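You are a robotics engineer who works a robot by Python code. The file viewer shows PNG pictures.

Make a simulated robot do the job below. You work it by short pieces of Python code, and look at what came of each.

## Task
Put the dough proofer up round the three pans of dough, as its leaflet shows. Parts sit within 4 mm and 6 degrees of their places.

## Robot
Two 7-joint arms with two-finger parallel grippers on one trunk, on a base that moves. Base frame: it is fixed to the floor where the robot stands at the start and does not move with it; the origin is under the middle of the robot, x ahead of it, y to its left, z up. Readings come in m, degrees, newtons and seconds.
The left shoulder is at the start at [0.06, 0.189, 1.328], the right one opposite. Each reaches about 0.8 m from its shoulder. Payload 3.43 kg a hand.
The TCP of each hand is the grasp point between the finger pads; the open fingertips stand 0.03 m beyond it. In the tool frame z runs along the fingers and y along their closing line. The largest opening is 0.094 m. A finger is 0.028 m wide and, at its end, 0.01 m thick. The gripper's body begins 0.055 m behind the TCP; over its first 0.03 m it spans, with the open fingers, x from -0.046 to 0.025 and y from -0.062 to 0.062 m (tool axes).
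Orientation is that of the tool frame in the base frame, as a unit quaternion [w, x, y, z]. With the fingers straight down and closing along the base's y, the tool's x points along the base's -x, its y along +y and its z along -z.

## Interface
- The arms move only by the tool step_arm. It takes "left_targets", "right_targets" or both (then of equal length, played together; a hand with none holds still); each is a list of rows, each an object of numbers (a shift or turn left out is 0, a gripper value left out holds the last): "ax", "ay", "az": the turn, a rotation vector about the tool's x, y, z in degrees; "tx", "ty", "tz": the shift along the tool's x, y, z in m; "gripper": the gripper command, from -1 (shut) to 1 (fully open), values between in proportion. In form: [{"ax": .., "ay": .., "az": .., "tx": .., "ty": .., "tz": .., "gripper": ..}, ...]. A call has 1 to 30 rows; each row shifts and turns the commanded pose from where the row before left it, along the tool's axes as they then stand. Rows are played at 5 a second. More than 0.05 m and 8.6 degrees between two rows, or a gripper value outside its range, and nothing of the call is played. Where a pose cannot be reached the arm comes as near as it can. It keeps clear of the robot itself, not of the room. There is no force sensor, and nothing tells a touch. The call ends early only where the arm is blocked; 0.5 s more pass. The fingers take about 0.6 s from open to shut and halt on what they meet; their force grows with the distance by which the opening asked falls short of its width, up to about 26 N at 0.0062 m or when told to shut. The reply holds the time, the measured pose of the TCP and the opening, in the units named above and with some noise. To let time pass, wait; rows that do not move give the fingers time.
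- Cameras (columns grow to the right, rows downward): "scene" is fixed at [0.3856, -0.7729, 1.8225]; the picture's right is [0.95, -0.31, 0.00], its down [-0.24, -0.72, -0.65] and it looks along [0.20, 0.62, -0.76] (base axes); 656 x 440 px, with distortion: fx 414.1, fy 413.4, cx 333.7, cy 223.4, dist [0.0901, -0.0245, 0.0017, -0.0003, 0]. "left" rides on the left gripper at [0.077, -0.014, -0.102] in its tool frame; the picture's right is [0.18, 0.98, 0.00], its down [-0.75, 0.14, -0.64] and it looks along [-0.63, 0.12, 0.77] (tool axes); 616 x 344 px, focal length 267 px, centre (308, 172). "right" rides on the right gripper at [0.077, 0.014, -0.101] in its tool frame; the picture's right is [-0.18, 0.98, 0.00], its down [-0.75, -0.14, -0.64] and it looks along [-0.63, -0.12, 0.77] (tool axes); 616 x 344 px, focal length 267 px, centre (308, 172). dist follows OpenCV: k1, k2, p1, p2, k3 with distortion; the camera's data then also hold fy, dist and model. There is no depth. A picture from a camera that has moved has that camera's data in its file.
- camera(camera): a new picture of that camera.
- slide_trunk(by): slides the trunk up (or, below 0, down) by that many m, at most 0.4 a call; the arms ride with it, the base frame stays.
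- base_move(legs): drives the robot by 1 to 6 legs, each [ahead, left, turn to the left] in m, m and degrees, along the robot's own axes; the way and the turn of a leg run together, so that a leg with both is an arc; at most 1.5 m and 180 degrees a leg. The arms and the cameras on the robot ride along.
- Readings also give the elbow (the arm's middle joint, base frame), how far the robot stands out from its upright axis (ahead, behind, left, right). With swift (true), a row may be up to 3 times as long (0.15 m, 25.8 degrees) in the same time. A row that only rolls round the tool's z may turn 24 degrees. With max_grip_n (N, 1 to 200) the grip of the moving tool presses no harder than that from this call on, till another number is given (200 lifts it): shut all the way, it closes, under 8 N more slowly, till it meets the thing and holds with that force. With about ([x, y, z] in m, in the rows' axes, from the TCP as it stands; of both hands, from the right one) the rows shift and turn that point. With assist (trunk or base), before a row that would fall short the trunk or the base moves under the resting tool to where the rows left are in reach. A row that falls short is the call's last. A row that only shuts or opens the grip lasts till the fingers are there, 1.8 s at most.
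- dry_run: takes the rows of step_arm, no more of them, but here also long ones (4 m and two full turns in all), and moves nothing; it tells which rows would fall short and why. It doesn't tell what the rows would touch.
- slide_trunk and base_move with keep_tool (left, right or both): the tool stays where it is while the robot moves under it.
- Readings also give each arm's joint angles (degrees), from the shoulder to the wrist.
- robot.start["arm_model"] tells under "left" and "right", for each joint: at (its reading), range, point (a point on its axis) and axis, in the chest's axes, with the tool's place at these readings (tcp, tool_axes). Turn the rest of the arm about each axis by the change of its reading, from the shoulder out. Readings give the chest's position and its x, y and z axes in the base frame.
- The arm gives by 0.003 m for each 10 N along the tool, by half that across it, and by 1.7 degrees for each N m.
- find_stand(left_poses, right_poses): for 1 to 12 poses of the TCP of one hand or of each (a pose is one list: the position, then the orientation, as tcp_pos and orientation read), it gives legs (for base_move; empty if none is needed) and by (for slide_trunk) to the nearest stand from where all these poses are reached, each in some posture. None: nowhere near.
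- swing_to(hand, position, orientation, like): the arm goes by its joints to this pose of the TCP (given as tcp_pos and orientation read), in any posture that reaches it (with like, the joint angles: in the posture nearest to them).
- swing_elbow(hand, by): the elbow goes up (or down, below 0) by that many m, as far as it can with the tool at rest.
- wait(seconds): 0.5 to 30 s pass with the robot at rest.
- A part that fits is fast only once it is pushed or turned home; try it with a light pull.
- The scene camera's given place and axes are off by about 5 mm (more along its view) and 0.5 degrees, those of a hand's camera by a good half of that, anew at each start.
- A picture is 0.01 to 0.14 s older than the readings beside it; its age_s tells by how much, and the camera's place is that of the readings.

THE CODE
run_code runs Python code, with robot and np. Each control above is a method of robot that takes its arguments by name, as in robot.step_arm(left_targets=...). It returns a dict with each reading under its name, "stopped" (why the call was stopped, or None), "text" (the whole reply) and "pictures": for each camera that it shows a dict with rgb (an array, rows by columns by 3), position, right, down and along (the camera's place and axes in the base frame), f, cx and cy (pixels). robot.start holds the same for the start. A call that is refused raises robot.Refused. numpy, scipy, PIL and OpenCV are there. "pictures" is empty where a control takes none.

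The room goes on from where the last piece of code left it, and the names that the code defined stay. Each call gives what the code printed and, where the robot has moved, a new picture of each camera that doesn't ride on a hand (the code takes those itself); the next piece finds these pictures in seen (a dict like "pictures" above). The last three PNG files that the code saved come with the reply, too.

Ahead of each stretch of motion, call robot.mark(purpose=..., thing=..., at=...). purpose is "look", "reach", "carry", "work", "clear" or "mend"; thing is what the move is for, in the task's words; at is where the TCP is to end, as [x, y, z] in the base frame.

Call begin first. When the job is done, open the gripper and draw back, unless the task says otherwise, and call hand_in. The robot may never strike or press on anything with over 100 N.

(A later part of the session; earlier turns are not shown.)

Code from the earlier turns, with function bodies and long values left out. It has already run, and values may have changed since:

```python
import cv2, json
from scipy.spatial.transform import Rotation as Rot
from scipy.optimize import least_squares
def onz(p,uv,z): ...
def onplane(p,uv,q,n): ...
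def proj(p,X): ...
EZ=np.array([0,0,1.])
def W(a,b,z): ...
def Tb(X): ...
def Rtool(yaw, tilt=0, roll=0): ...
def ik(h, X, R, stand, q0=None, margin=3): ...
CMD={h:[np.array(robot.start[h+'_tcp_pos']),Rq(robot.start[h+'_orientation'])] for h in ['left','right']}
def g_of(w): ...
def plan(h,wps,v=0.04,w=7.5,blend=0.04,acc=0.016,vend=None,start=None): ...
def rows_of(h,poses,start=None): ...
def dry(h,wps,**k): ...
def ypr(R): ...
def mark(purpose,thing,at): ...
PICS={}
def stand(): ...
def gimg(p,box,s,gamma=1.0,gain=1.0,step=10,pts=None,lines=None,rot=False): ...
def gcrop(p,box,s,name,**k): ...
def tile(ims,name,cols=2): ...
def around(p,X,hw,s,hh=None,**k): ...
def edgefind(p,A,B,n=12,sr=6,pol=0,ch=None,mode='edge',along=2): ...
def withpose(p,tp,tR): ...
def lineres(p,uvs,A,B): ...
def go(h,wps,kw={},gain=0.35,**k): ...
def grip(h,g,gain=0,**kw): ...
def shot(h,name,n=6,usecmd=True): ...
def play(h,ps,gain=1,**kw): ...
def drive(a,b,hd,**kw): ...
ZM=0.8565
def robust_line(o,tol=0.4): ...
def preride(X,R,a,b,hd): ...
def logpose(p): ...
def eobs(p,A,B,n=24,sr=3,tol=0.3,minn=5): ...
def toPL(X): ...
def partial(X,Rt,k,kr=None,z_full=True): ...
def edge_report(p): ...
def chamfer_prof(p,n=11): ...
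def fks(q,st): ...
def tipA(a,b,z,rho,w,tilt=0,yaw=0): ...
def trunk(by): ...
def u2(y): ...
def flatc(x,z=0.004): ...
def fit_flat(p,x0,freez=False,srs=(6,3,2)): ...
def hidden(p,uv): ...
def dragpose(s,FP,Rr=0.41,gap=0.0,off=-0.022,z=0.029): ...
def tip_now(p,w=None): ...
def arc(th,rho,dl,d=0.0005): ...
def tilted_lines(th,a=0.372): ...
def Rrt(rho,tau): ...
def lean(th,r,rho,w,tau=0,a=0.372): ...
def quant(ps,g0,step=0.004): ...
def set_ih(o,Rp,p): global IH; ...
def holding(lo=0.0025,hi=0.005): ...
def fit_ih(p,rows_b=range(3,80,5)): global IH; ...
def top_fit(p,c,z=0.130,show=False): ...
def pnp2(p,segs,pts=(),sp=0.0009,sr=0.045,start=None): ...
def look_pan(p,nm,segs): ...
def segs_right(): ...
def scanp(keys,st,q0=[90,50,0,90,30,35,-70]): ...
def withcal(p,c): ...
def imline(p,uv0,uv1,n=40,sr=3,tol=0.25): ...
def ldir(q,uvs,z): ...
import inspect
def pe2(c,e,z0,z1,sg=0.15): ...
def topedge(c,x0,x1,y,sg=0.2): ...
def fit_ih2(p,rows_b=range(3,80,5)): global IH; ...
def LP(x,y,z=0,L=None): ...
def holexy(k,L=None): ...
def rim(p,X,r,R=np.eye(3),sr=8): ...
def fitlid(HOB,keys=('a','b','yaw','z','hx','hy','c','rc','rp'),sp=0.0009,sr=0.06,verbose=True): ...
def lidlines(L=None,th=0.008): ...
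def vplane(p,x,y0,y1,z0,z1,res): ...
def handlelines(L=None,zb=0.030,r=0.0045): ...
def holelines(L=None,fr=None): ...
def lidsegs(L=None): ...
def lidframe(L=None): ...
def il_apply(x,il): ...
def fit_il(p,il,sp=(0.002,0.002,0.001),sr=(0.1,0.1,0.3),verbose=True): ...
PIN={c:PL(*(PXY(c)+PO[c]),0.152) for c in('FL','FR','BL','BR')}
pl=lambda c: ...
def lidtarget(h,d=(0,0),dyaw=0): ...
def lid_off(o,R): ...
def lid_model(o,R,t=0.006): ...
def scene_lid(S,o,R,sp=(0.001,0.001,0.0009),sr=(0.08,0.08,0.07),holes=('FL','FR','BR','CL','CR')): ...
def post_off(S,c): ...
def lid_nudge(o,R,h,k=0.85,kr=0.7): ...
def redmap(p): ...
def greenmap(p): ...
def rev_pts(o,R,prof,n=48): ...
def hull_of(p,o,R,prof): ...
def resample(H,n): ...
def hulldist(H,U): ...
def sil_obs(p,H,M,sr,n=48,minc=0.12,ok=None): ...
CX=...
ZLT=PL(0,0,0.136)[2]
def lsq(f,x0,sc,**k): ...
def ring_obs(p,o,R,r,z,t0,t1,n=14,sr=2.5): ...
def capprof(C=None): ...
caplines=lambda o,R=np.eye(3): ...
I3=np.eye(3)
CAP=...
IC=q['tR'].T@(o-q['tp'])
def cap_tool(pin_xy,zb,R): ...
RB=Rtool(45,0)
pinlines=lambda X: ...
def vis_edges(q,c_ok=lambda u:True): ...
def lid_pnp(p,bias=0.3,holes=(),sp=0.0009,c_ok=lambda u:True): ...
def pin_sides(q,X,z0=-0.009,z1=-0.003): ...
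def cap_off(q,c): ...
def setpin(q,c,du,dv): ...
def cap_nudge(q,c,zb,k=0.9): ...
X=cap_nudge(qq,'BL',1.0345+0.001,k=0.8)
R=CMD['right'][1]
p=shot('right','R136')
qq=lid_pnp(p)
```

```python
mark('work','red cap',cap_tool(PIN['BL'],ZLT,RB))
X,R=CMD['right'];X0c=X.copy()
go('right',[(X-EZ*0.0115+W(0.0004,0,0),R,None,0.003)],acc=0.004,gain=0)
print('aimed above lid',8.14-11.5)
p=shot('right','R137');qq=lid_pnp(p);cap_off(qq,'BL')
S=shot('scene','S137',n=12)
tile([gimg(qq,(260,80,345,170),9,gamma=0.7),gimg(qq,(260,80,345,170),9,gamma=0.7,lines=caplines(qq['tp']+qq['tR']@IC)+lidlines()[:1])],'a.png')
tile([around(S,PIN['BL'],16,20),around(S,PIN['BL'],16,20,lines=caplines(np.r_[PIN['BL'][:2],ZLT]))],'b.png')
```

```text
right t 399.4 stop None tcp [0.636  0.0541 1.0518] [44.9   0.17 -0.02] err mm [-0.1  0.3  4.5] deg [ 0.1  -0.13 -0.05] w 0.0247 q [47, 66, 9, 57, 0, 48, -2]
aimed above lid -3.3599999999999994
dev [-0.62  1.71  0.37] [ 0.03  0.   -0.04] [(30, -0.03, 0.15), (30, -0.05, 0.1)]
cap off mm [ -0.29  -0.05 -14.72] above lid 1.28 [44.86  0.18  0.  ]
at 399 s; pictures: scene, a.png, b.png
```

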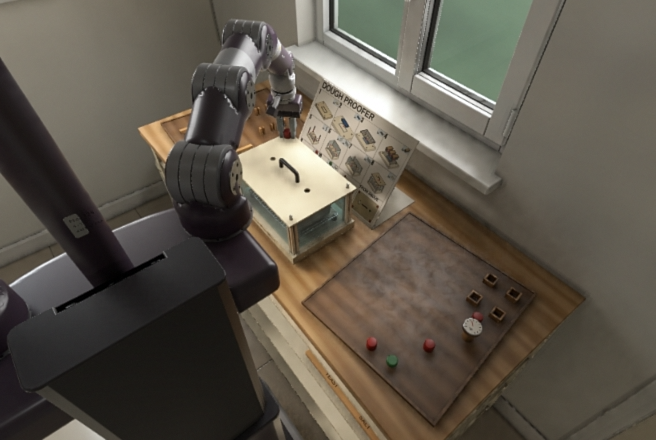

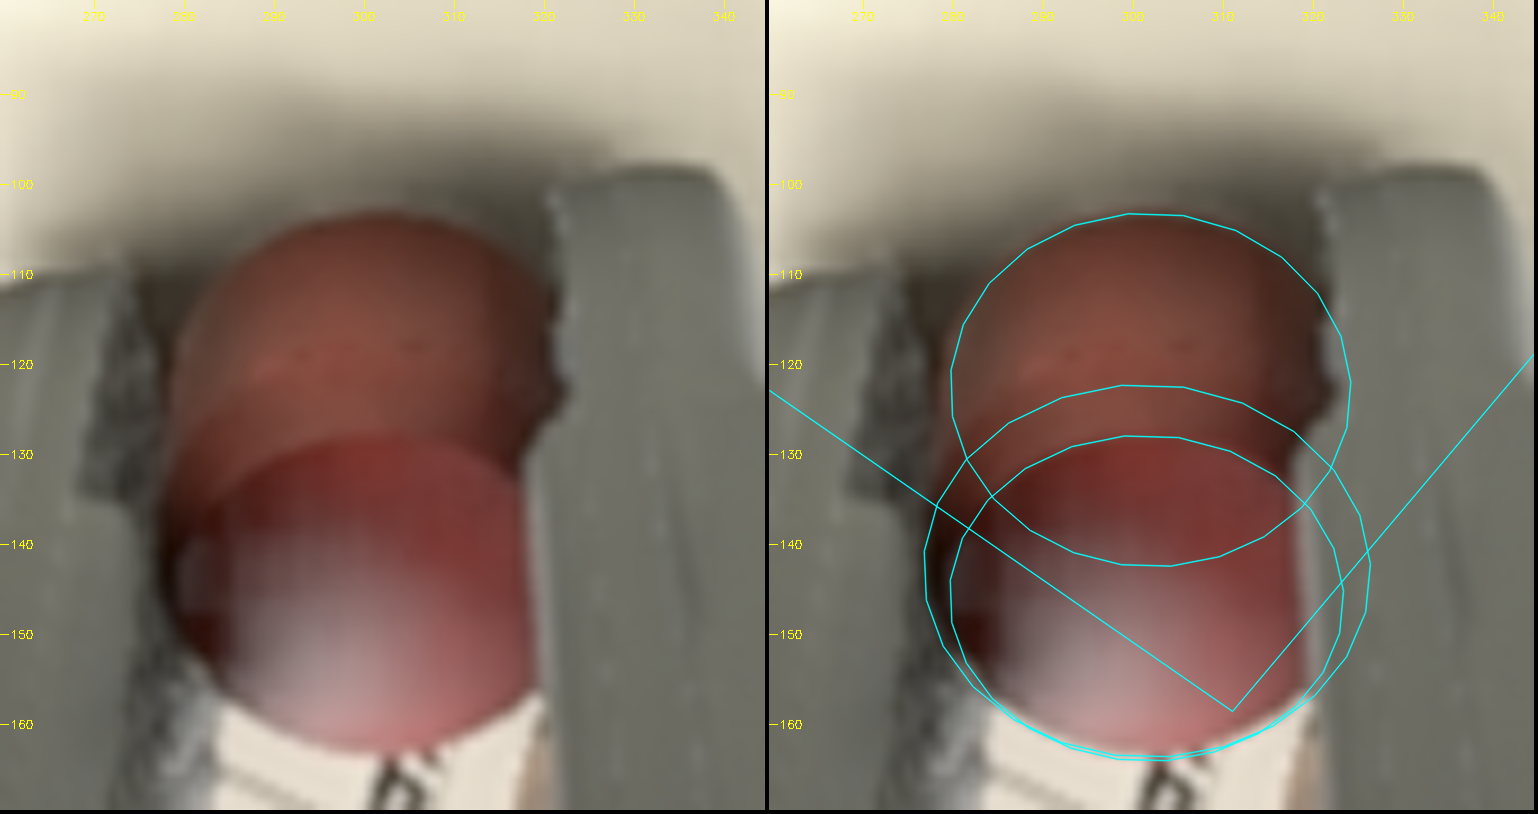

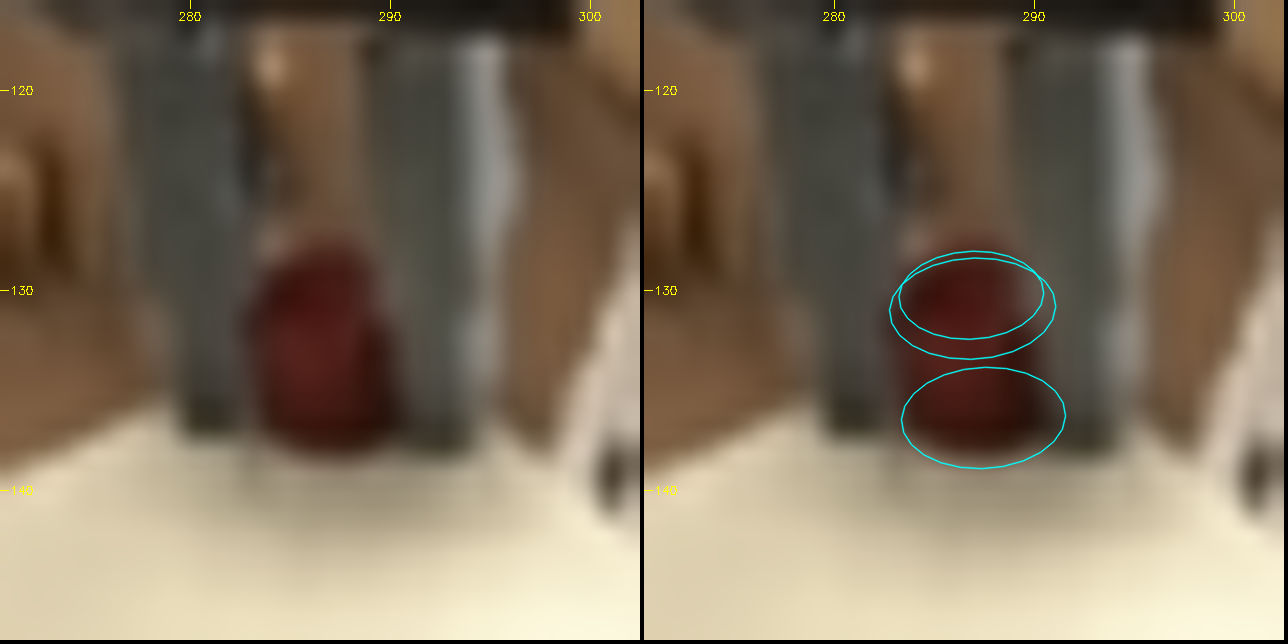

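```python
X,R=CMD['right']
go('right',[(X-EZ*0.003,R,None,0.0015)],acc=0.004,gain=0)
p2=shot('right','R138');q2=lid_pnp(p2);cap_off(q2,'BL')
def edge_px(p,q,label=''):
    out=[]
    for A,B in vis_edges(q):
        o=robust_line([x for x in edgefind(dict(q,rgb=p['rgb']),A,B,n=30,sr=6,along=1.5) if x[1]>3],tol=0.3);out.append(round(float(np.mean([x[2] for x in o])),2))
    print(label,out)
for n in('R136','R137','R138'): edge_px(PICS[n],qq,n)
def cap_rows(p):
    im=p['rgb'].astype(float);print([[int(im[v,300:305,c].mean()) for c in(0,1)] for v in range(100,107)],[[int(im[v,300:305,c].mean()) for c in(0,1)] for v in range(160,167)])
for n in('R136','R137','R138'): cap_rows(PICS[n])
```

```text
right t 400.0 stop None tcp [0.6359 0.0541 1.0518] [44.9   0.24 -0.06] err mm [-0.1  0.3  7.5] deg [ 0.12 -0.21 -0.05] w 0.0247 q [46, 66, 9, 57, 0, 48, -2]
dev [-0.64  1.69  0.35] [ 0.03  0.   -0.04] [(30, -0.03, 0.15), (30, -0.05, 0.07)]
cap off mm [ -0.36   0.01 -14.76] above lid 1.24 [44.86  0.25 -0.04]
R136 [5.54, -5.3]
R137 [-0.27, 0.25]
R138 [-0.43, 0.25]
[[64, 59], [65, 57], [68, 53], [70, 45], [76, 40], [82, 40], [85, 41]] [[160, 102], [162, 100], [160, 100], [157, 107], [149, 117], [136, 120], [125, 117]]
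[[75, 69], [73, 66], [73, 62], [59, 42], [51, 26], [55, 24], [60, 26]] [[165, 104], [166, 101], [164, 100], [164, 113], [165, 133], [144, 127], [116, 106]]
[[63, 58], [59, 53], [57, 47], [50, 33], [48, 23], [52, 22], [57, 24]] [[158, 101], [159, 98], [156, 97], [157, 110], [158, 129], [136, 121], [111, 103]]
at 400 s; pictures: scene
```

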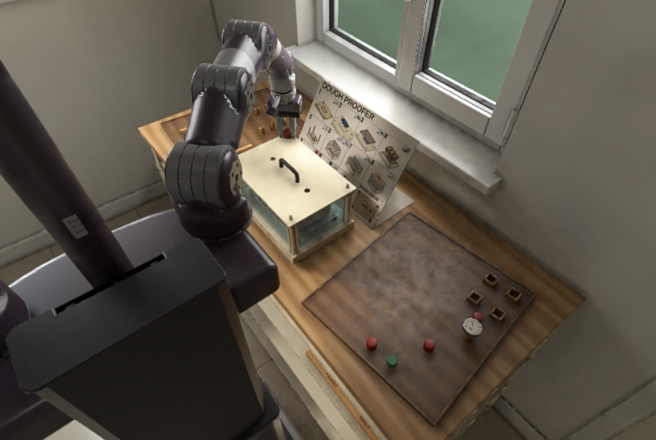

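```python
X,R=CMD['right'];Sa=shot('scene','S138',n=16)
go('right',[(X+EZ*0.0098,R,None,0.003)],acc=0.004,gain=0)
p3=shot('right','R139');q3=lid_pnp(p3);cap_off(q3,'BL');edge_px(p3,qq,'pull');cap_rows(p3)
Sb=shot('scene','S139',n=16)
tile([around(Sa,PIN['BL'],22,18),around(Sb,PIN['BL'],22,18)],'b.png')
tile([gimg(p2,(220,60,400,170),5,gamma=0.7),gimg(p3,(220,60,400,170),5,gamma=0.7)],'a.png')
```

```text
right t 401.3 stop None tcp [0.6349 0.054  1.053 ] [44.85  0.19  0.05] err mm [-1.1  0.2 -1.1] deg [ 0.17 -0.1  -0.09] w 0.0247 q [47, 65, 9, 58, 0, 48, -2]
dev [-0.19  1.22  0.42] [ 0.    0.   -0.01] [(30, 0.01, 0.11), (30, -0.03, 0.08)]
cap off mm [ -0.93  -0.52 -13.44] above lid 2.56 [44.85  0.19  0.05]
pull [-0.18, 0.06]
[[67, 62], [66, 60], [65, 56], [54, 37], [47, 22], [51, 20], [56, 22]] [[157, 98], [158, 96], [155, 95], [156, 108], [154, 124], [126, 111], [117, 109]]
at 401 s; pictures: scene, b.png, a.png
```

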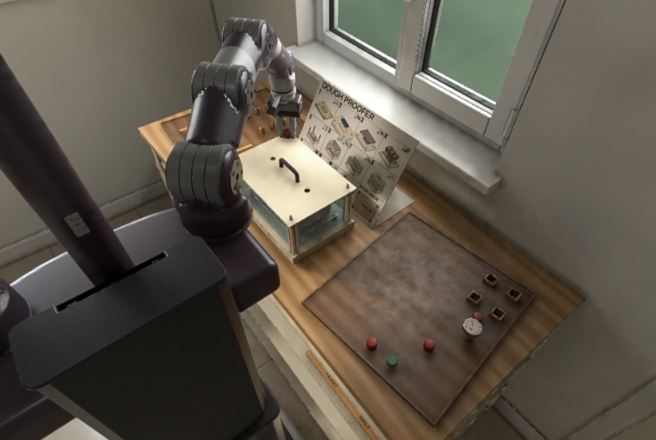

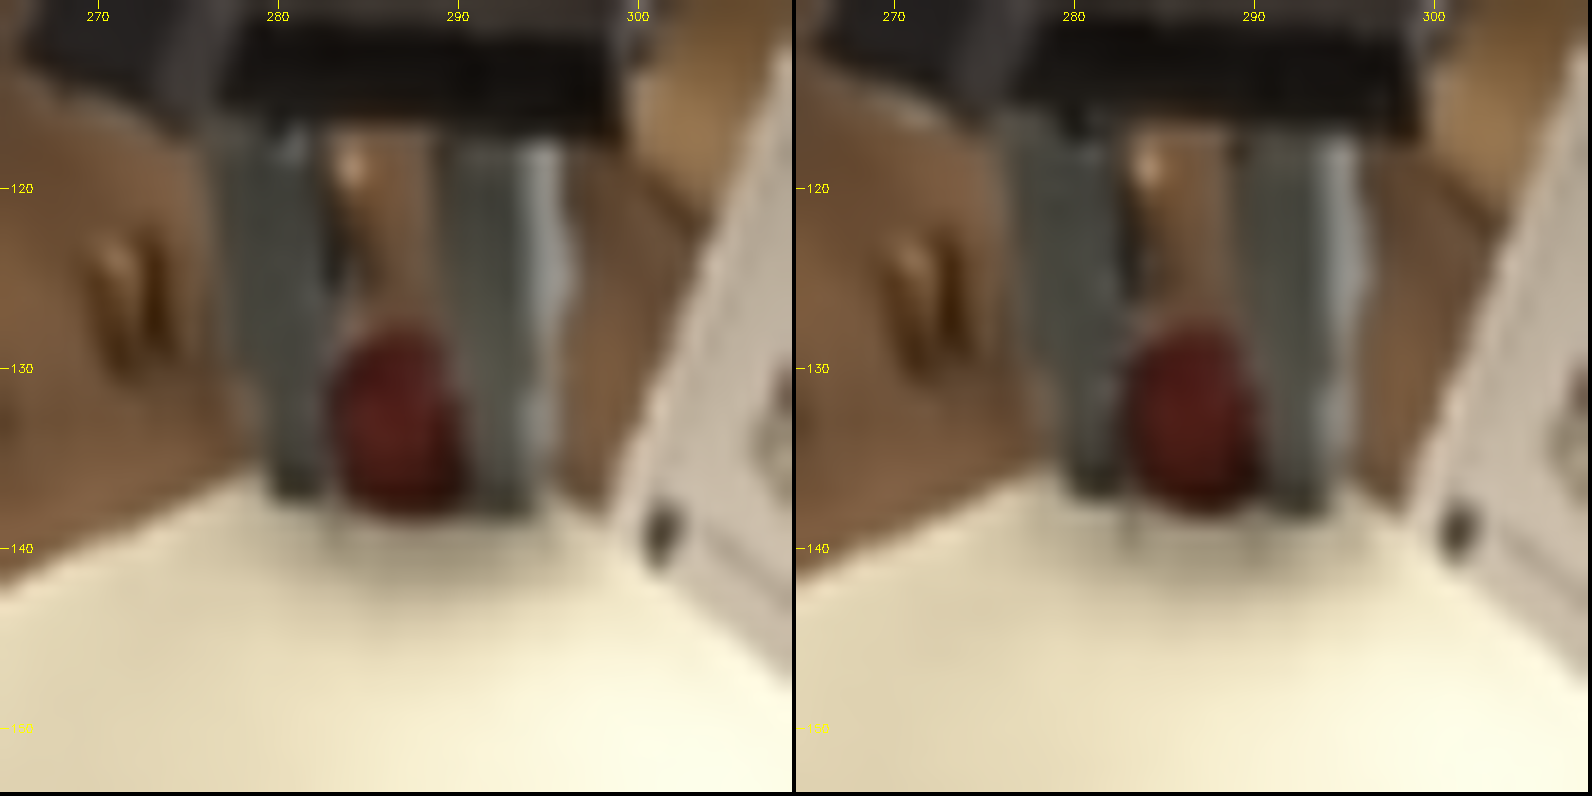

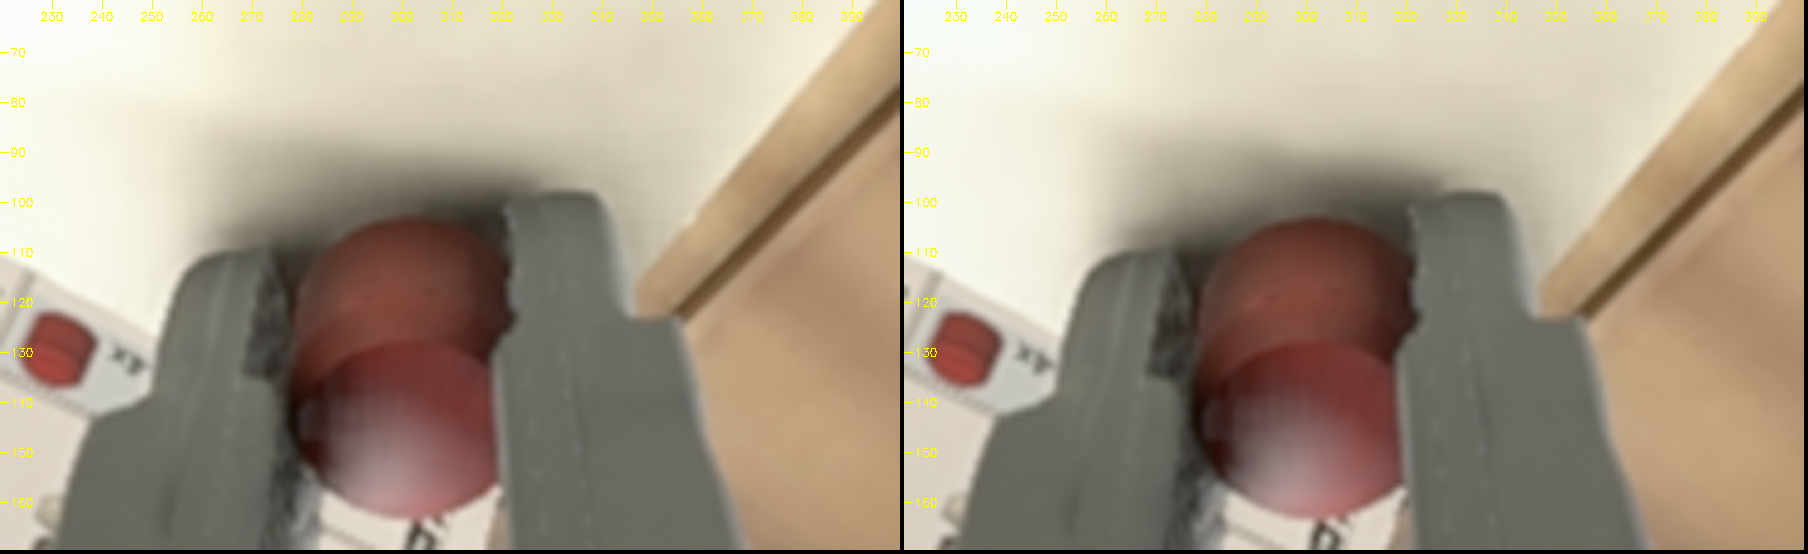

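```python
def shift(pa,pb,box):
    x0,y0,x1,y1=box;A=pa['rgb'][y0:y1,x0:x1].mean(2).astype(np.float32);B=pb['rgb'][y0:y1,x0:x1].mean(2).astype(np.float32);w=np.eye(2,3,dtype=np.float32)
    _,w=cv2.findTransformECC(A,B,w,cv2.MOTION_TRANSLATION,(3,100,1e-6),None,1);return w[:,2].round(2)
print('scene: hand',shift(Sa,Sb,(272,100,300,120)),'lid edge',shift(Sa,Sb,(262,134,277,146)),'px per mm up',(proj(Sa,PIN['BL']+EZ*0.001)[0]-proj(Sa,PIN['BL'])[0]).round(2))
print('hand cam: leaflet',shift(p2,p3,(110,90,230,170)))
# refine the other parts with the picture from the way in
qA=withpose(PICS['R131'],*logpose(PICS['R131']))
for k in('C2','C3','C4'):
    for sr in(3,2.5):
        OB=[(pp,sil_obs(pp,hull_of(pp,CX[k],I3,capprof()),redmap(pp),sr)) for pp in(qA,PICS['S130'])]
        x,sd=lsq(lambda x:np.concatenate([hulldist(hull_of(pp,np.r_[x,ZM],I3,capprof()),U)/0.3/np.sqrt(len(U)/12) for pp,U in OB]),CX[k][:2],[0.001]*2,loss='soft_l1');CX[k]=np.r_[x,ZM]
    print(k,Tb(CX[k]))
STB=(0.06,-0.565,90);sh=np.array([STB[0]+0.189,STB[1]+0.06])
def radial(X): d=Tb(X)[:2]-sh;return float(np.degrees(np.arctan2(d[1],d[0]))),float(np.linalg.norm(d))
for k,X in[('C2',CX['C2']+EZ*0.033),('FL',PIN['FL']+EZ*0.06),('C3',CX['C3']+EZ*0.033),('FR',PIN['FR']+EZ*0.06),('C4',CX['C4']+EZ*0.033),('BR',PIN['BR']+EZ*0.06),('G',W(0.446,-0.634,0.895)),('T',W(0.632,-0.70,0.94)),('CL',LP(0,0.085,0.12))]:
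    yw,d=radial(X);print(k,round(yw),round(d,3),[(tl,*[np.array(v).astype(int).tolist() for v in ik('right',X,Rtool(yw,tl),STB+(1.335,),[min(90-yw,120),60,10,80,0,38,0])]) for tl in(0,8,15)])
```

```text
scene: hand [ 0.02 -0.35] lid edge [ 0.88 -0.69] px per mm up [-0.03 -0.27]
hand cam: leaflet [ 0.75 -0.25]
C2 [ 0.4388 -0.5722  0.8565]
C3 [ 0.5447 -0.66    0.8565]
C4 [ 0.6933 -0.6837  0.8565]
C2 -20 0.201 [(0, [109, 58, 43, 103, 0, -25, 0], 0), (8, [109, 57, 49, 103, 0, -37, 0], 0), (15, [109, 57, 54, 102, 0, -48, 0], 0)]
FL 71 0.593 [(0, [19, 76, -12, 59, 0, 52, 0], 33), (8, [19, 78, -12, 54, 0, 52, 0], 1), (15, [19, 67, 0, 60, 0, 38, 0], 0)]
C3 -28 0.334 [(0, [117, 67, 22, 92, 5, -1, -4], 0), (8, [117, 62, 31, 92, 1, -14, 0], 0), (15, [117, 61, 35, 93, 0, -25, 0], 0)]
FR 54 0.334 [(0, [36, 31, 18, 114, 0, 17, 0], 0), (8, [36, 28, 21, 119, 0, 4, 0], 0), (15, [36, 25, 24, 122, 0, -7, 0], 0)]
C4 -22 0.479 [(0, [112, 84, 7, 59, 0, 30, 0], 0), (8, [112, 79, 12, 66, -1, 15, 1], 0), (15, [112, 75, 17, 70, -4, 3, 4], 0)]
BR 35 0.472 [(0, [55, 51, 7, 82, 0, 39, 0], 0), (8, [55, 46, 11, 89, 0, 26, 0], 0), (15, [55, 43, 14, 94, 0, 14, 0], 0)]
G -33 0.235 [(0, [123, 58, 39, 102, 0, -18, 0], 0), (8, [123, 56, 44, 103, 0, -31, 0], 0), (15, [123, 56, 49, 102, 0, -42, 0], 0)]
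T -27 0.43 [(0, [117, 66, 15, 79, 0, 19, 1], 0), (8, [117, 62, 19, 84, -1, 6, 2], 0), (15, [117, 60, 23, 88, 2, -6, -2], 0)]
CL 60 0.58 [(0, [30, 69, -12, 67, 0, 52, 0], 33), (8, [30, 70, -12, 62, 0, 52, 0], 0), (15, [30, 59, 1, 66, 0, 39, 0], 0)]
at 401 s; pictures: none, as the robot has not moved
```

```python
X,R=CMD['right']
go('right',[(X-EZ*0.004,R,None,0.003)],acc=0.004,gain=0)
Sc=shot('scene','S140',n=16);print('scene: hand',shift(Sa,Sc,(272,100,300,120)))
STB=(0.045,-0.50,84)
def shoulder(st=None):
    st=stand() if st is None else st;h=np.radians(st[2]);return np.array(st[:2])+np.array([0.06*np.cos(h)+0.189*np.sin(h),0.06*np.sin(h)-0.189*np.cos(h)])
def radial(X,st=None): d=Tb(X)[:2]-shoulder(st);return float(np.degrees(np.arctan2(d[1],d[0])))
yC2=radial(CX['C2'],STB);print(yC2,shoulder(STB))
Xp,Rp=preride(CX['C2']+EZ*0.135,Rtool(yC2,0),*STB);print(Tb(Xp),ypr(Rp))
X,R=CMD['right'];g38=g_of(0.039)
wps=[(np.r_[X[:2],1.085],R,None,0.02),(W(0.59,-0.04,1.112),Rtool(38),None,0.04),(W(0.49,-0.32,1.112),Rtool(0),None,0.04),(Xp,Rp,None,0.04)]
dry('right',wps,blend=[0.015,0.04,0.06]);print([Tb(P_).round(3).tolist() for P_,R_,g in plan('right',wps,blend=[0.015,0.04,0.06])])
```

```text
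right t 402.0 stop None tcp [0.6354 0.0546 1.052 ] [44.89  0.17  0.01] err mm [-0.6  0.8  1.9] deg [ 0.12 -0.11 -0.06] w 0.0247 q [47, 66, 9, 58, 0, 48, -2]
scene: hand [ 0.16 -0.03]
-29.33327210006411 [ 0.2392 -0.4601]
[ 0.4573 -0.4035  0.9915] [-23.33  -0.     0.  ]
18 rows; every row is in reach
[[0.636, 0.054, 1.06], [0.635, 0.052, 1.079], [0.627, 0.035, 1.091], [0.611, 0.003, 1.1], [0.595, -0.03, 1.108], [0.581, -0.066, 1.112], [0.568, -0.101, 1.112], [0.555, -0.137, 1.112], [0.542, -0.173, 1.112], [0.53, -0.209, 1.112], [0.517, -0.245, 1.112], [0.504, -0.281, 1.111], [0.492, -0.315, 1.1], [0.481, -0.343, 1.077], [0.472, -0.365, 1.047], [0.464, -0.385, 1.018], [0.459, -0.398, 0.999], [0.457, -0.403, 0.991]]
at 402 s; pictures: scene
```

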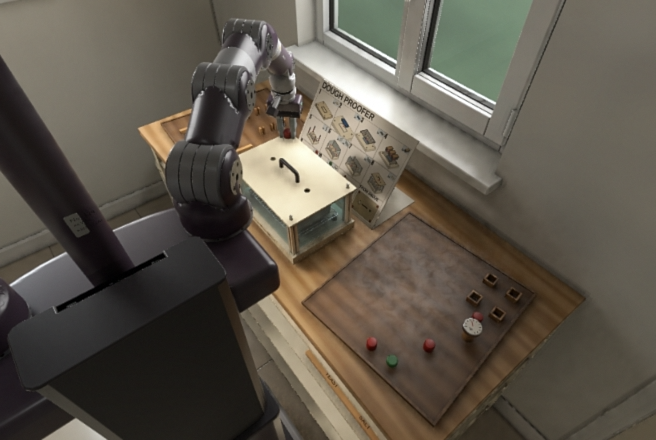

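```python
mark('clear','red cap',np.r_[X[:2],1.085])
grip('right',g38)
TC=10;RC2=Rtool(yC2,TC)
def cap_grip(C,R,tilt): return C+EZ*(0.0025+0.014*np.sin(np.radians(tilt)))-R[:,2]*0.030
XC2=cap_grip(CX['C2'],RC2,TC)
mark('reach','red cap',XC2)
go('right',wps,blend=[0.015,0.04,0.06])
drive(*STB)
p=shot('right','R141');qA=withpose(p,*logpose(p));gcrop(qA,(0,0,616,260),3,'b.png',gamma=0.8)
yC2=radial(CX['C2']);RC2=Rtool(yC2,TC);XC2=cap_grip(CX['C2'],RC2,TC)
wps=[(XC2+EZ*0.035,RC2,None,0.025),(XC2,RC2,None,0.012)]
dry('right',wps,blend=0.015)
```

```text
right t 402.5 stop None tcp [0.636  0.0551 1.0499] [44.86  0.12  0.05] err mm [-0.   1.3 -0.2] deg [ 0.11 -0.05 -0.08] w 0.0386 q [47, 66, 9, 57, 0, 48, -2]
right t 406.6 stop None tcp [ 0.4575 -0.4031  0.9917] [-23.42  -0.06   0.07] err mm [0.2 0.3 0.2] deg [ 0.09  0.03 -0.09] w 0.0386 q [114, 31, 49, 111, 0, -10, 0]
drive stop None False stand [ 0.048 -0.497 84.1  ] chest [ 0.0469 -0.4988  1.3384] turn [-5.7  -5.88]
left t 408.4 stop None tcp [-0.2862 -0.1957  1.1318] [103.9   10.11  -0.1 ] err mm [-1.   0.2  2. ] deg [ 0.12 -0.07 -0.12] w 0.0198 q [43, -9, 57, 113, 22, 10, -45]
right t 408.4 stop None tcp [ 0.4392 -0.5712  0.9924] [-29.28  -0.04   0.06] err mm [0.2 0.4 0.8] deg [ 0.07  0.   -0.15] w 0.0386 q [114, 31, 49, 111, 0, -10, 0]
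7 rows; every row is in reach
at 408 s; pictures: scene, b.png
```

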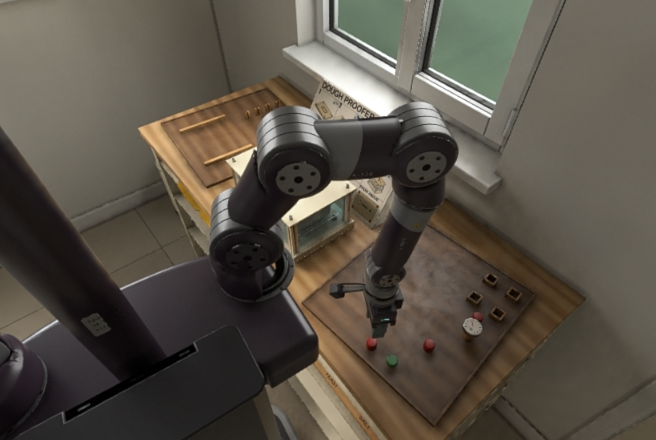

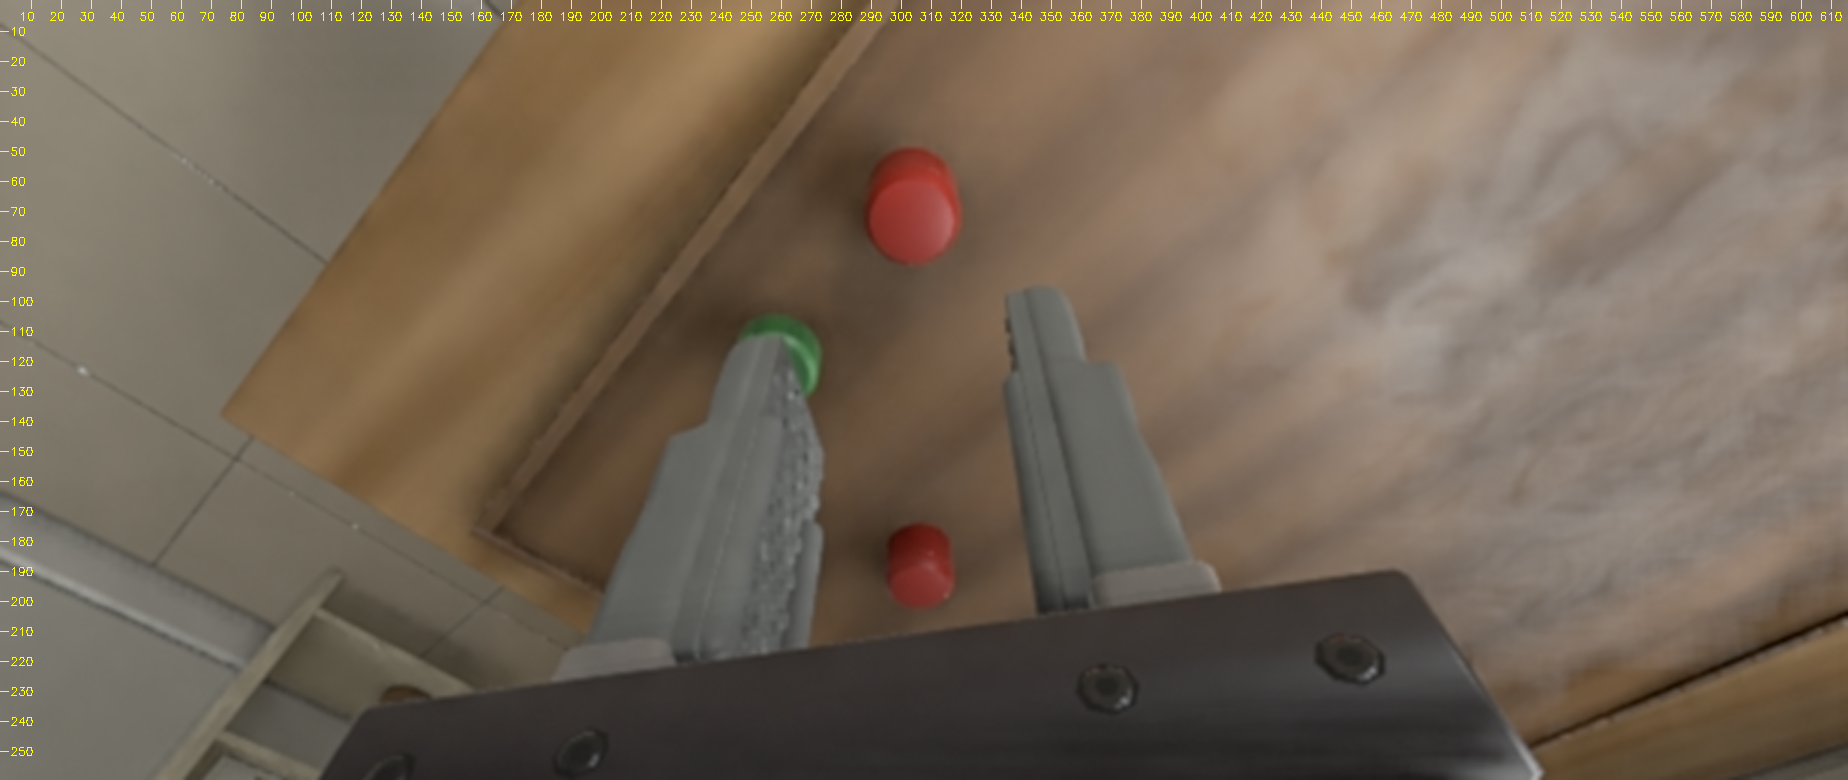

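```python
def fit_cap(q,o,zs=0.0007,z=None):
    z=o[2] if z is None else z
    for sr in(5,3,2.5):
        U=sil_obs(q,hull_of(q,o,I3,capprof()),redmap(q),sr,n=60,minc=0.05);V=ring_obs(q,o,I3,CAP['r2'],CAP['h'],-70,70,sr=sr)
        f=lambda x:np.r_[hulldist(hull_of(q,x,I3,capprof()),U)/0.3/2,(hulldist(hull_of(q,x,I3,capprof()[2:]),V)/0.3/1.5 if len(V) else []),(x[2]-z)/zs]
        o,sd=lsq(f,o,[0.001]*3,loss='soft_l1')
    print('cap',Tb(o),'sd',(sd*1000).round(2),len(U),len(V),round(float(np.std(f(o))),2),'in tool',(q['tR'].T@(o-q['tp'])*1000).round(2));return o
o=fit_cap(qA,CX['C2']);CX['C2']=np.r_[(o[:2]+CX['C2'][:2])/2,ZM];XC2=cap_grip(CX['C2'],RC2,TC)
go('right',[(XC2+EZ*0.035,RC2,None,0.025),(XC2,RC2,None,0.012)],blend=0.015)
p=shot('right','R142');q=withpose(p,*logpose(p));o=fit_cap(q,CX['C2'])
tile([gimg(q,(245,80,355,185),8,gamma=0.8,lines=caplines(o))],'a.png',1)
```

```text
cap [ 0.4394 -0.5704  0.8562] sd [0.2  0.11 0.63] 60 14 0.46 in tool [  0.09   0.6  136.22]
right t 410.8 stop None tcp [ 0.4341 -0.5672  0.8915] [-30.49   9.88   0.02] err mm [-0.5  1.5  0.5] deg [ 0.08  0.09 -0.1 ] w 0.0386 q [113, 50, 59, 94, 0, -32, 1]
cap [ 0.4385 -0.5712  0.8565] sd [0.27 0.11 0.32] 60 14 0.66 in tool [ 0.28 -1.26 35.46]
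at 411 s; pictures: scene, a.png
```

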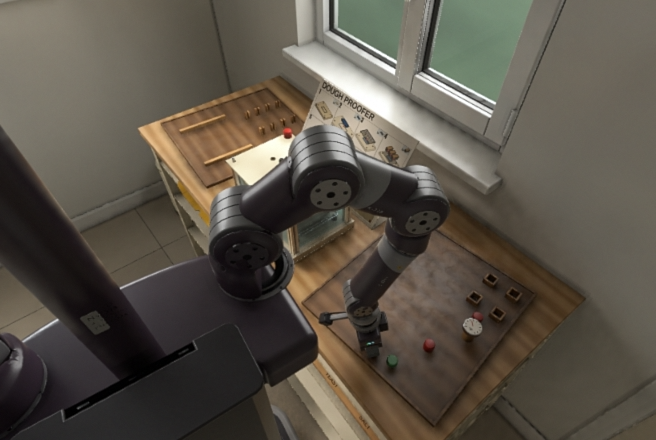

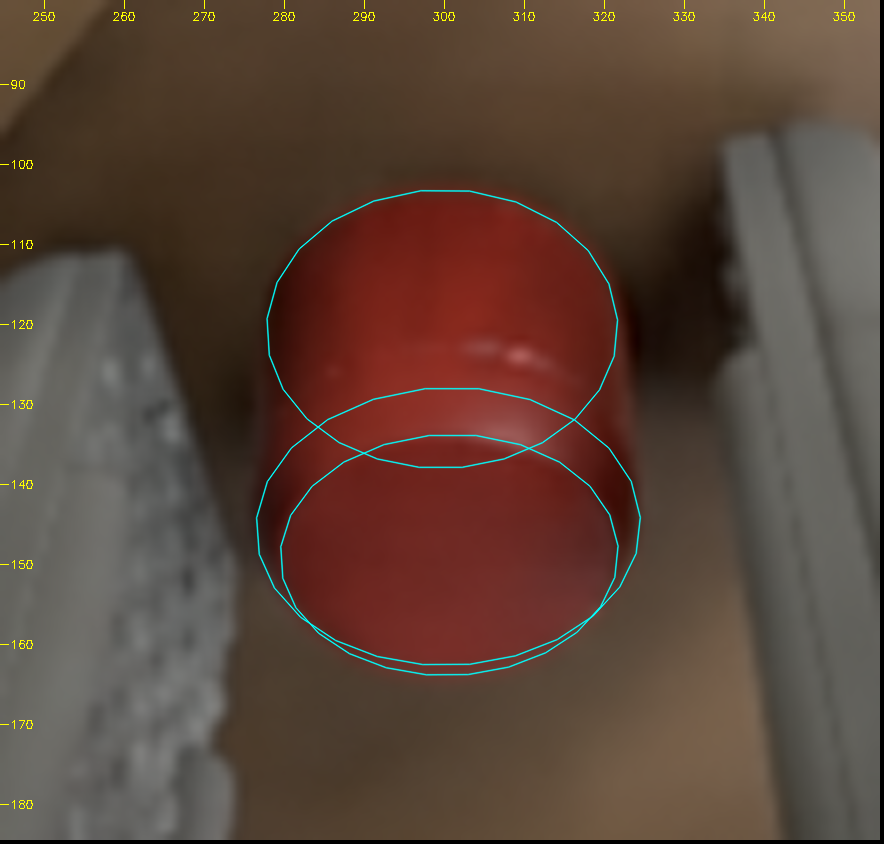

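```python
IC=q['tR'].T@(o-q['tp']);IC[1]=0;TCa=ypr(q['tR'])[1]
grip('right',-1);holding(0.02,0.028)
def radial_wps(wps,tilt,off=0,**k):
    ps=plan('right',wps,**k);out=[]
    for P_,R_,g in ps: out.append((P_,Rtool(radial(P_)+(off(P_) if callable(off) else off),tilt),g))
    return out
def maxstep(ps):
    ps=[(CMD['right'][0],CMD['right'][1],0)]+list(ps)
    return max(np.linalg.norm(a[0]-b[0]) for a,b in zip(ps,ps[1:])),max(np.degrees(Rot.from_matrix(a[1].T@b[1]).magnitude()) for a,b in zip(ps,ps[1:]))
def dryp(ps): print(len(ps),maxstep(ps),robot.dry_run(right_targets=rows_of('right',ps[:30]))['text'])
RB=Rtool(radial(PIN['FL']),TC);XH=cap_tool(PIN['FL'],1.0345+0.024,RB);X,R=CMD['right']
V=[W(0.48,-0.42,1.09),W(0.47,-0.25,1.10)]
wps=[(X+EZ*0.04,R,None,0.02)]+[(v,Rtool(radial(v),TC),None,0.035) for v in V]+[(XH,RB,None,0.035)]
ps=radial_wps(wps,TC,blend=[0.02,0.07,0.06]);dryp(ps);print([Tb(P_).round(3).tolist() for P_,R_,g in ps])
```

```text
right t 411.4 stop None tcp [ 0.4346 -0.5681  0.8912] [-30.5    9.86   0.06] err mm [ 0.2 -0.1  0. ] deg [ 0.11  0.09 -0.09] w 0.0246 q [113, 50, 59, 94, 0, -32, 1]
24 (np.float64(0.034131278269481063), np.float64(6.829428139304055)) every row is in reach
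[[0.434, -0.568, 0.902], [0.435, -0.567, 0.921], [0.437, -0.559, 0.941], [0.444, -0.537, 0.964], [0.451, -0.514, 0.989], [0.458, -0.492, 1.013], [0.465, -0.469, 1.038], [0.471, -0.444, 1.06], [0.475, -0.417, 1.077], [0.477, -0.388, 1.088], [0.476, -0.356, 1.094], [0.474, -0.324, 1.096], [0.472, -0.291, 1.097], [0.47, -0.257, 1.099], [0.467, -0.223, 1.099], [0.465, -0.189, 1.099], [0.462, -0.155, 1.098], [0.459, -0.121, 1.097], [0.456, -0.087, 1.096], [0.453, -0.053, 1.096], [0.45, -0.019, 1.095], [0.447, 0.015, 1.094], [0.444, 0.04, 1.094], [0.444, 0.049, 1.093]]
at 411 s; pictures: scene
```

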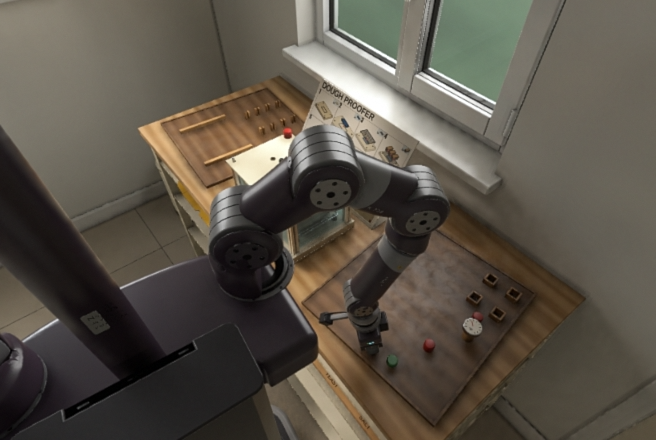

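```python
mark('carry','red cap',cap_tool(PIN['FL'],ZLT,RB))
play('right',ps,gain=0.35);holding(0.02,0.028)
def pin_look(name,c):
    p=shot('right',name);qq=lid_pnp(p);print(pin_sides(qq,PIN[c]));cap_off(qq,c)
    tile([around(qq,PIN[c]-EZ*0.008,16,22),around(qq,PIN[c]-EZ*0.008,16,22,lines=pinlines(PIN[c]))],'a.png')
    gcrop(qq,(100,0,520,200),4.3,'b.png',lines=lidlines()[:1]+caplines(qq['tp']+qq['tR']@IC));return qq
qq=pin_look('R143','FL')
```

```text
right t 416.8 stop None tcp [0.4428 0.0525 1.0939] [68.47 10.07 -0.03] err mm [-0.8  3.2  0.5] deg [ 0.05 -0.05  0.12] w 0.0245 q [16, 55, 14, 65, 0, 36, 0]
dev [-0.45  0.68 -1.5 ] [ 0.    0.03 -0.  ] [(30, 0.11, 0.1), (30, 0.02, 0.13), (29, -0.01, 0.13)]
(array([-0.0049,  0.0029]), array([ 0.9762, -0.2167,  0.    ]))
cap off mm [-1.29  3.93 23.11] above lid 39.11 [68.46 10.06  0.  ]
at 417 s; pictures: scene, a.png, b.png
```

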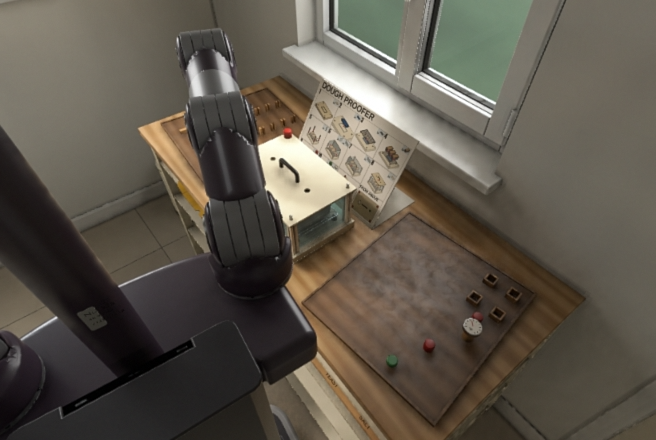

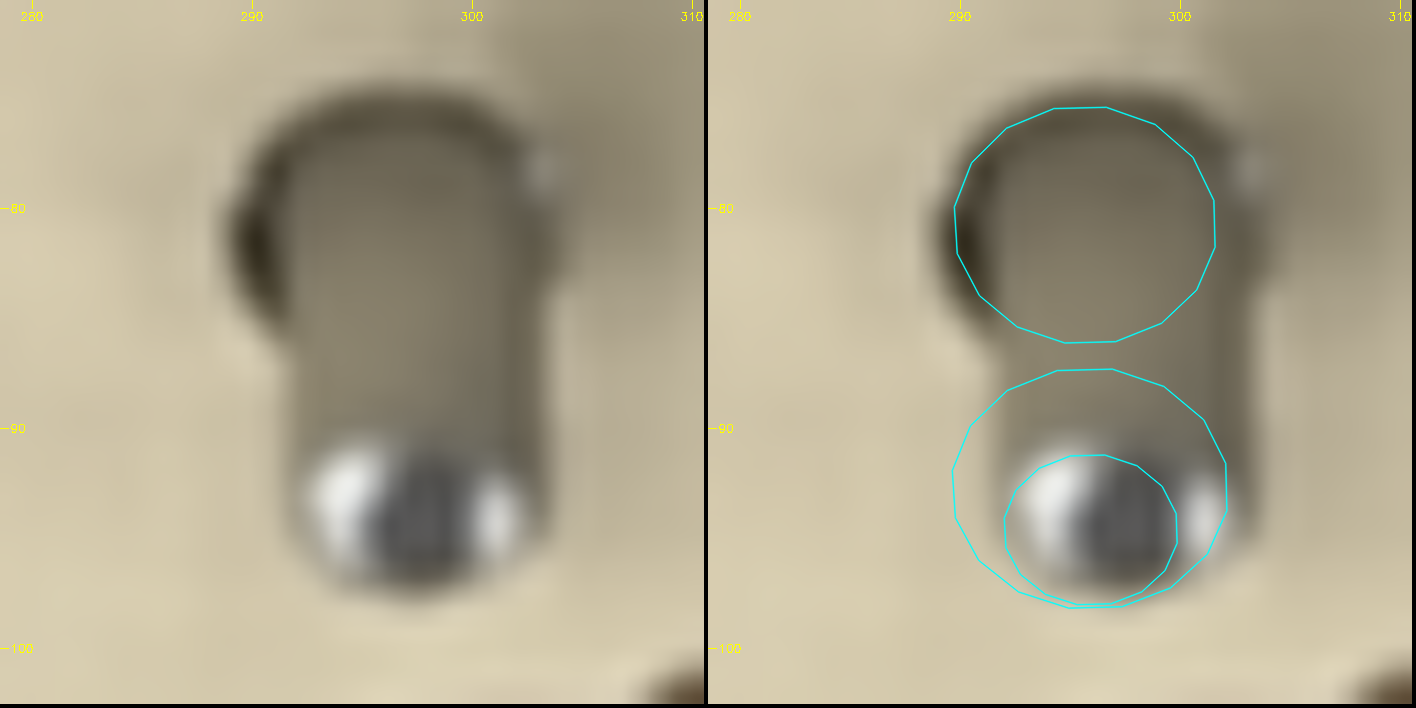

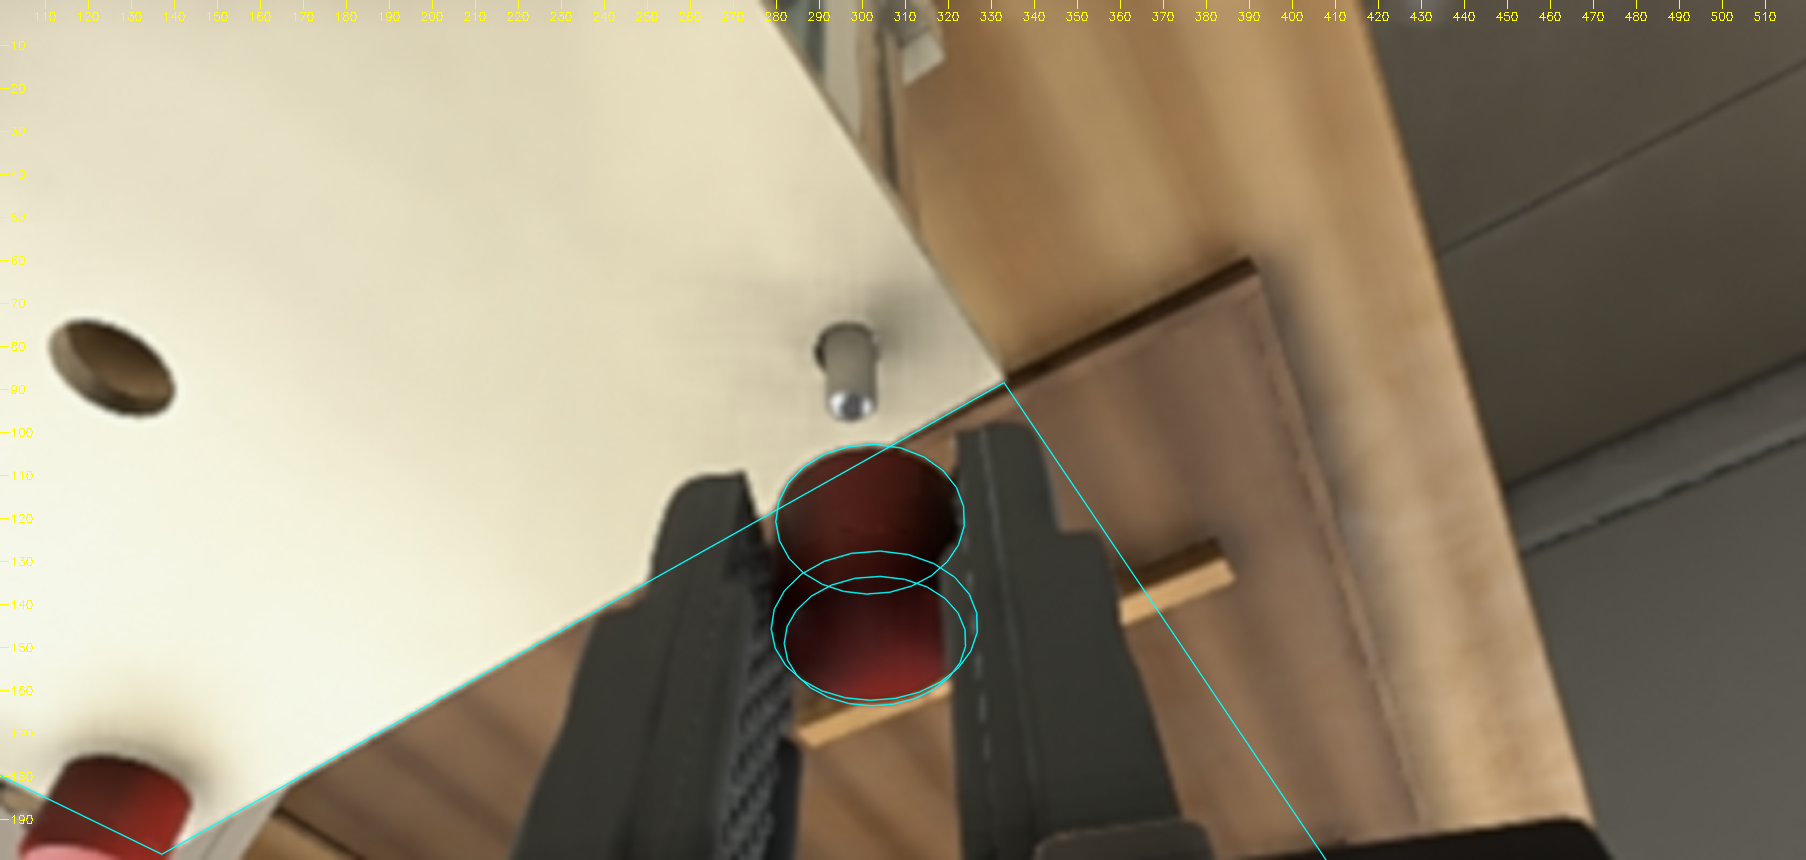

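```python
qq=lid_pnp(PICS['R143'],holes=('CL',));print(proj(qq,PIN['FL']))
PIN['FL']=onz(qq,np.array([297.5,94.4]),PIN['FL'][2]);print(Tb(PIN['FL']))
X=cap_nudge(qq,'FL',1.0345+0.003,k=0.95);R=CMD['right'][1]
go('right',[(X,R,None,0.007)],acc=0.004,gain=0)
p=shot('right','R144');qq=lid_pnp(p,holes=('CL',));cap_off(qq,'FL')
tile([gimg(qq,(260,80,345,170),9,gamma=0.8),gimg(qq,(260,80,345,170),9,gamma=0.8,lines=pinlines(PIN['FL'])+caplines(qq['tp']+qq['tR']@IC)+lidlines()[:1])],'a.png')
```

```text
dev [-0.42  0.87 -1.58] [-0.    0.03 -0.  ] [(30, 0.08, 0.1), (30, -0.02, 0.11), (30, 0.12, 0.11), ('CL', [-0.04, -0.14])]
[[295.784   94.4457]]
[0.4449 0.0553 1.0344]
cap off mm [-0.34  3.55 23.03] above lid 39.03 [68.47 10.06 -0.  ]
right t 418.6 stop None tcp [0.4444 0.0475 1.0744] [68.46 10.1   0.01] err mm [ 1.2 -0.6  0.5] deg [ 0.1  -0.03  0.08] w 0.0245 q [16, 56, 15, 65, 0, 34, -1]
dev [-0.83  0.95  0.12] [ 0.01 -0.01 -0.  ] [(30, -0.11, 0.1), (26, 0.02, 0.11), ('CL', [-0.13, 0.12])]
cap off mm [ 0.91 -1.3   5.2 ] above lid 21.2 [68.46 10.11 -0.  ]
at 419 s; pictures: scene, a.png
```

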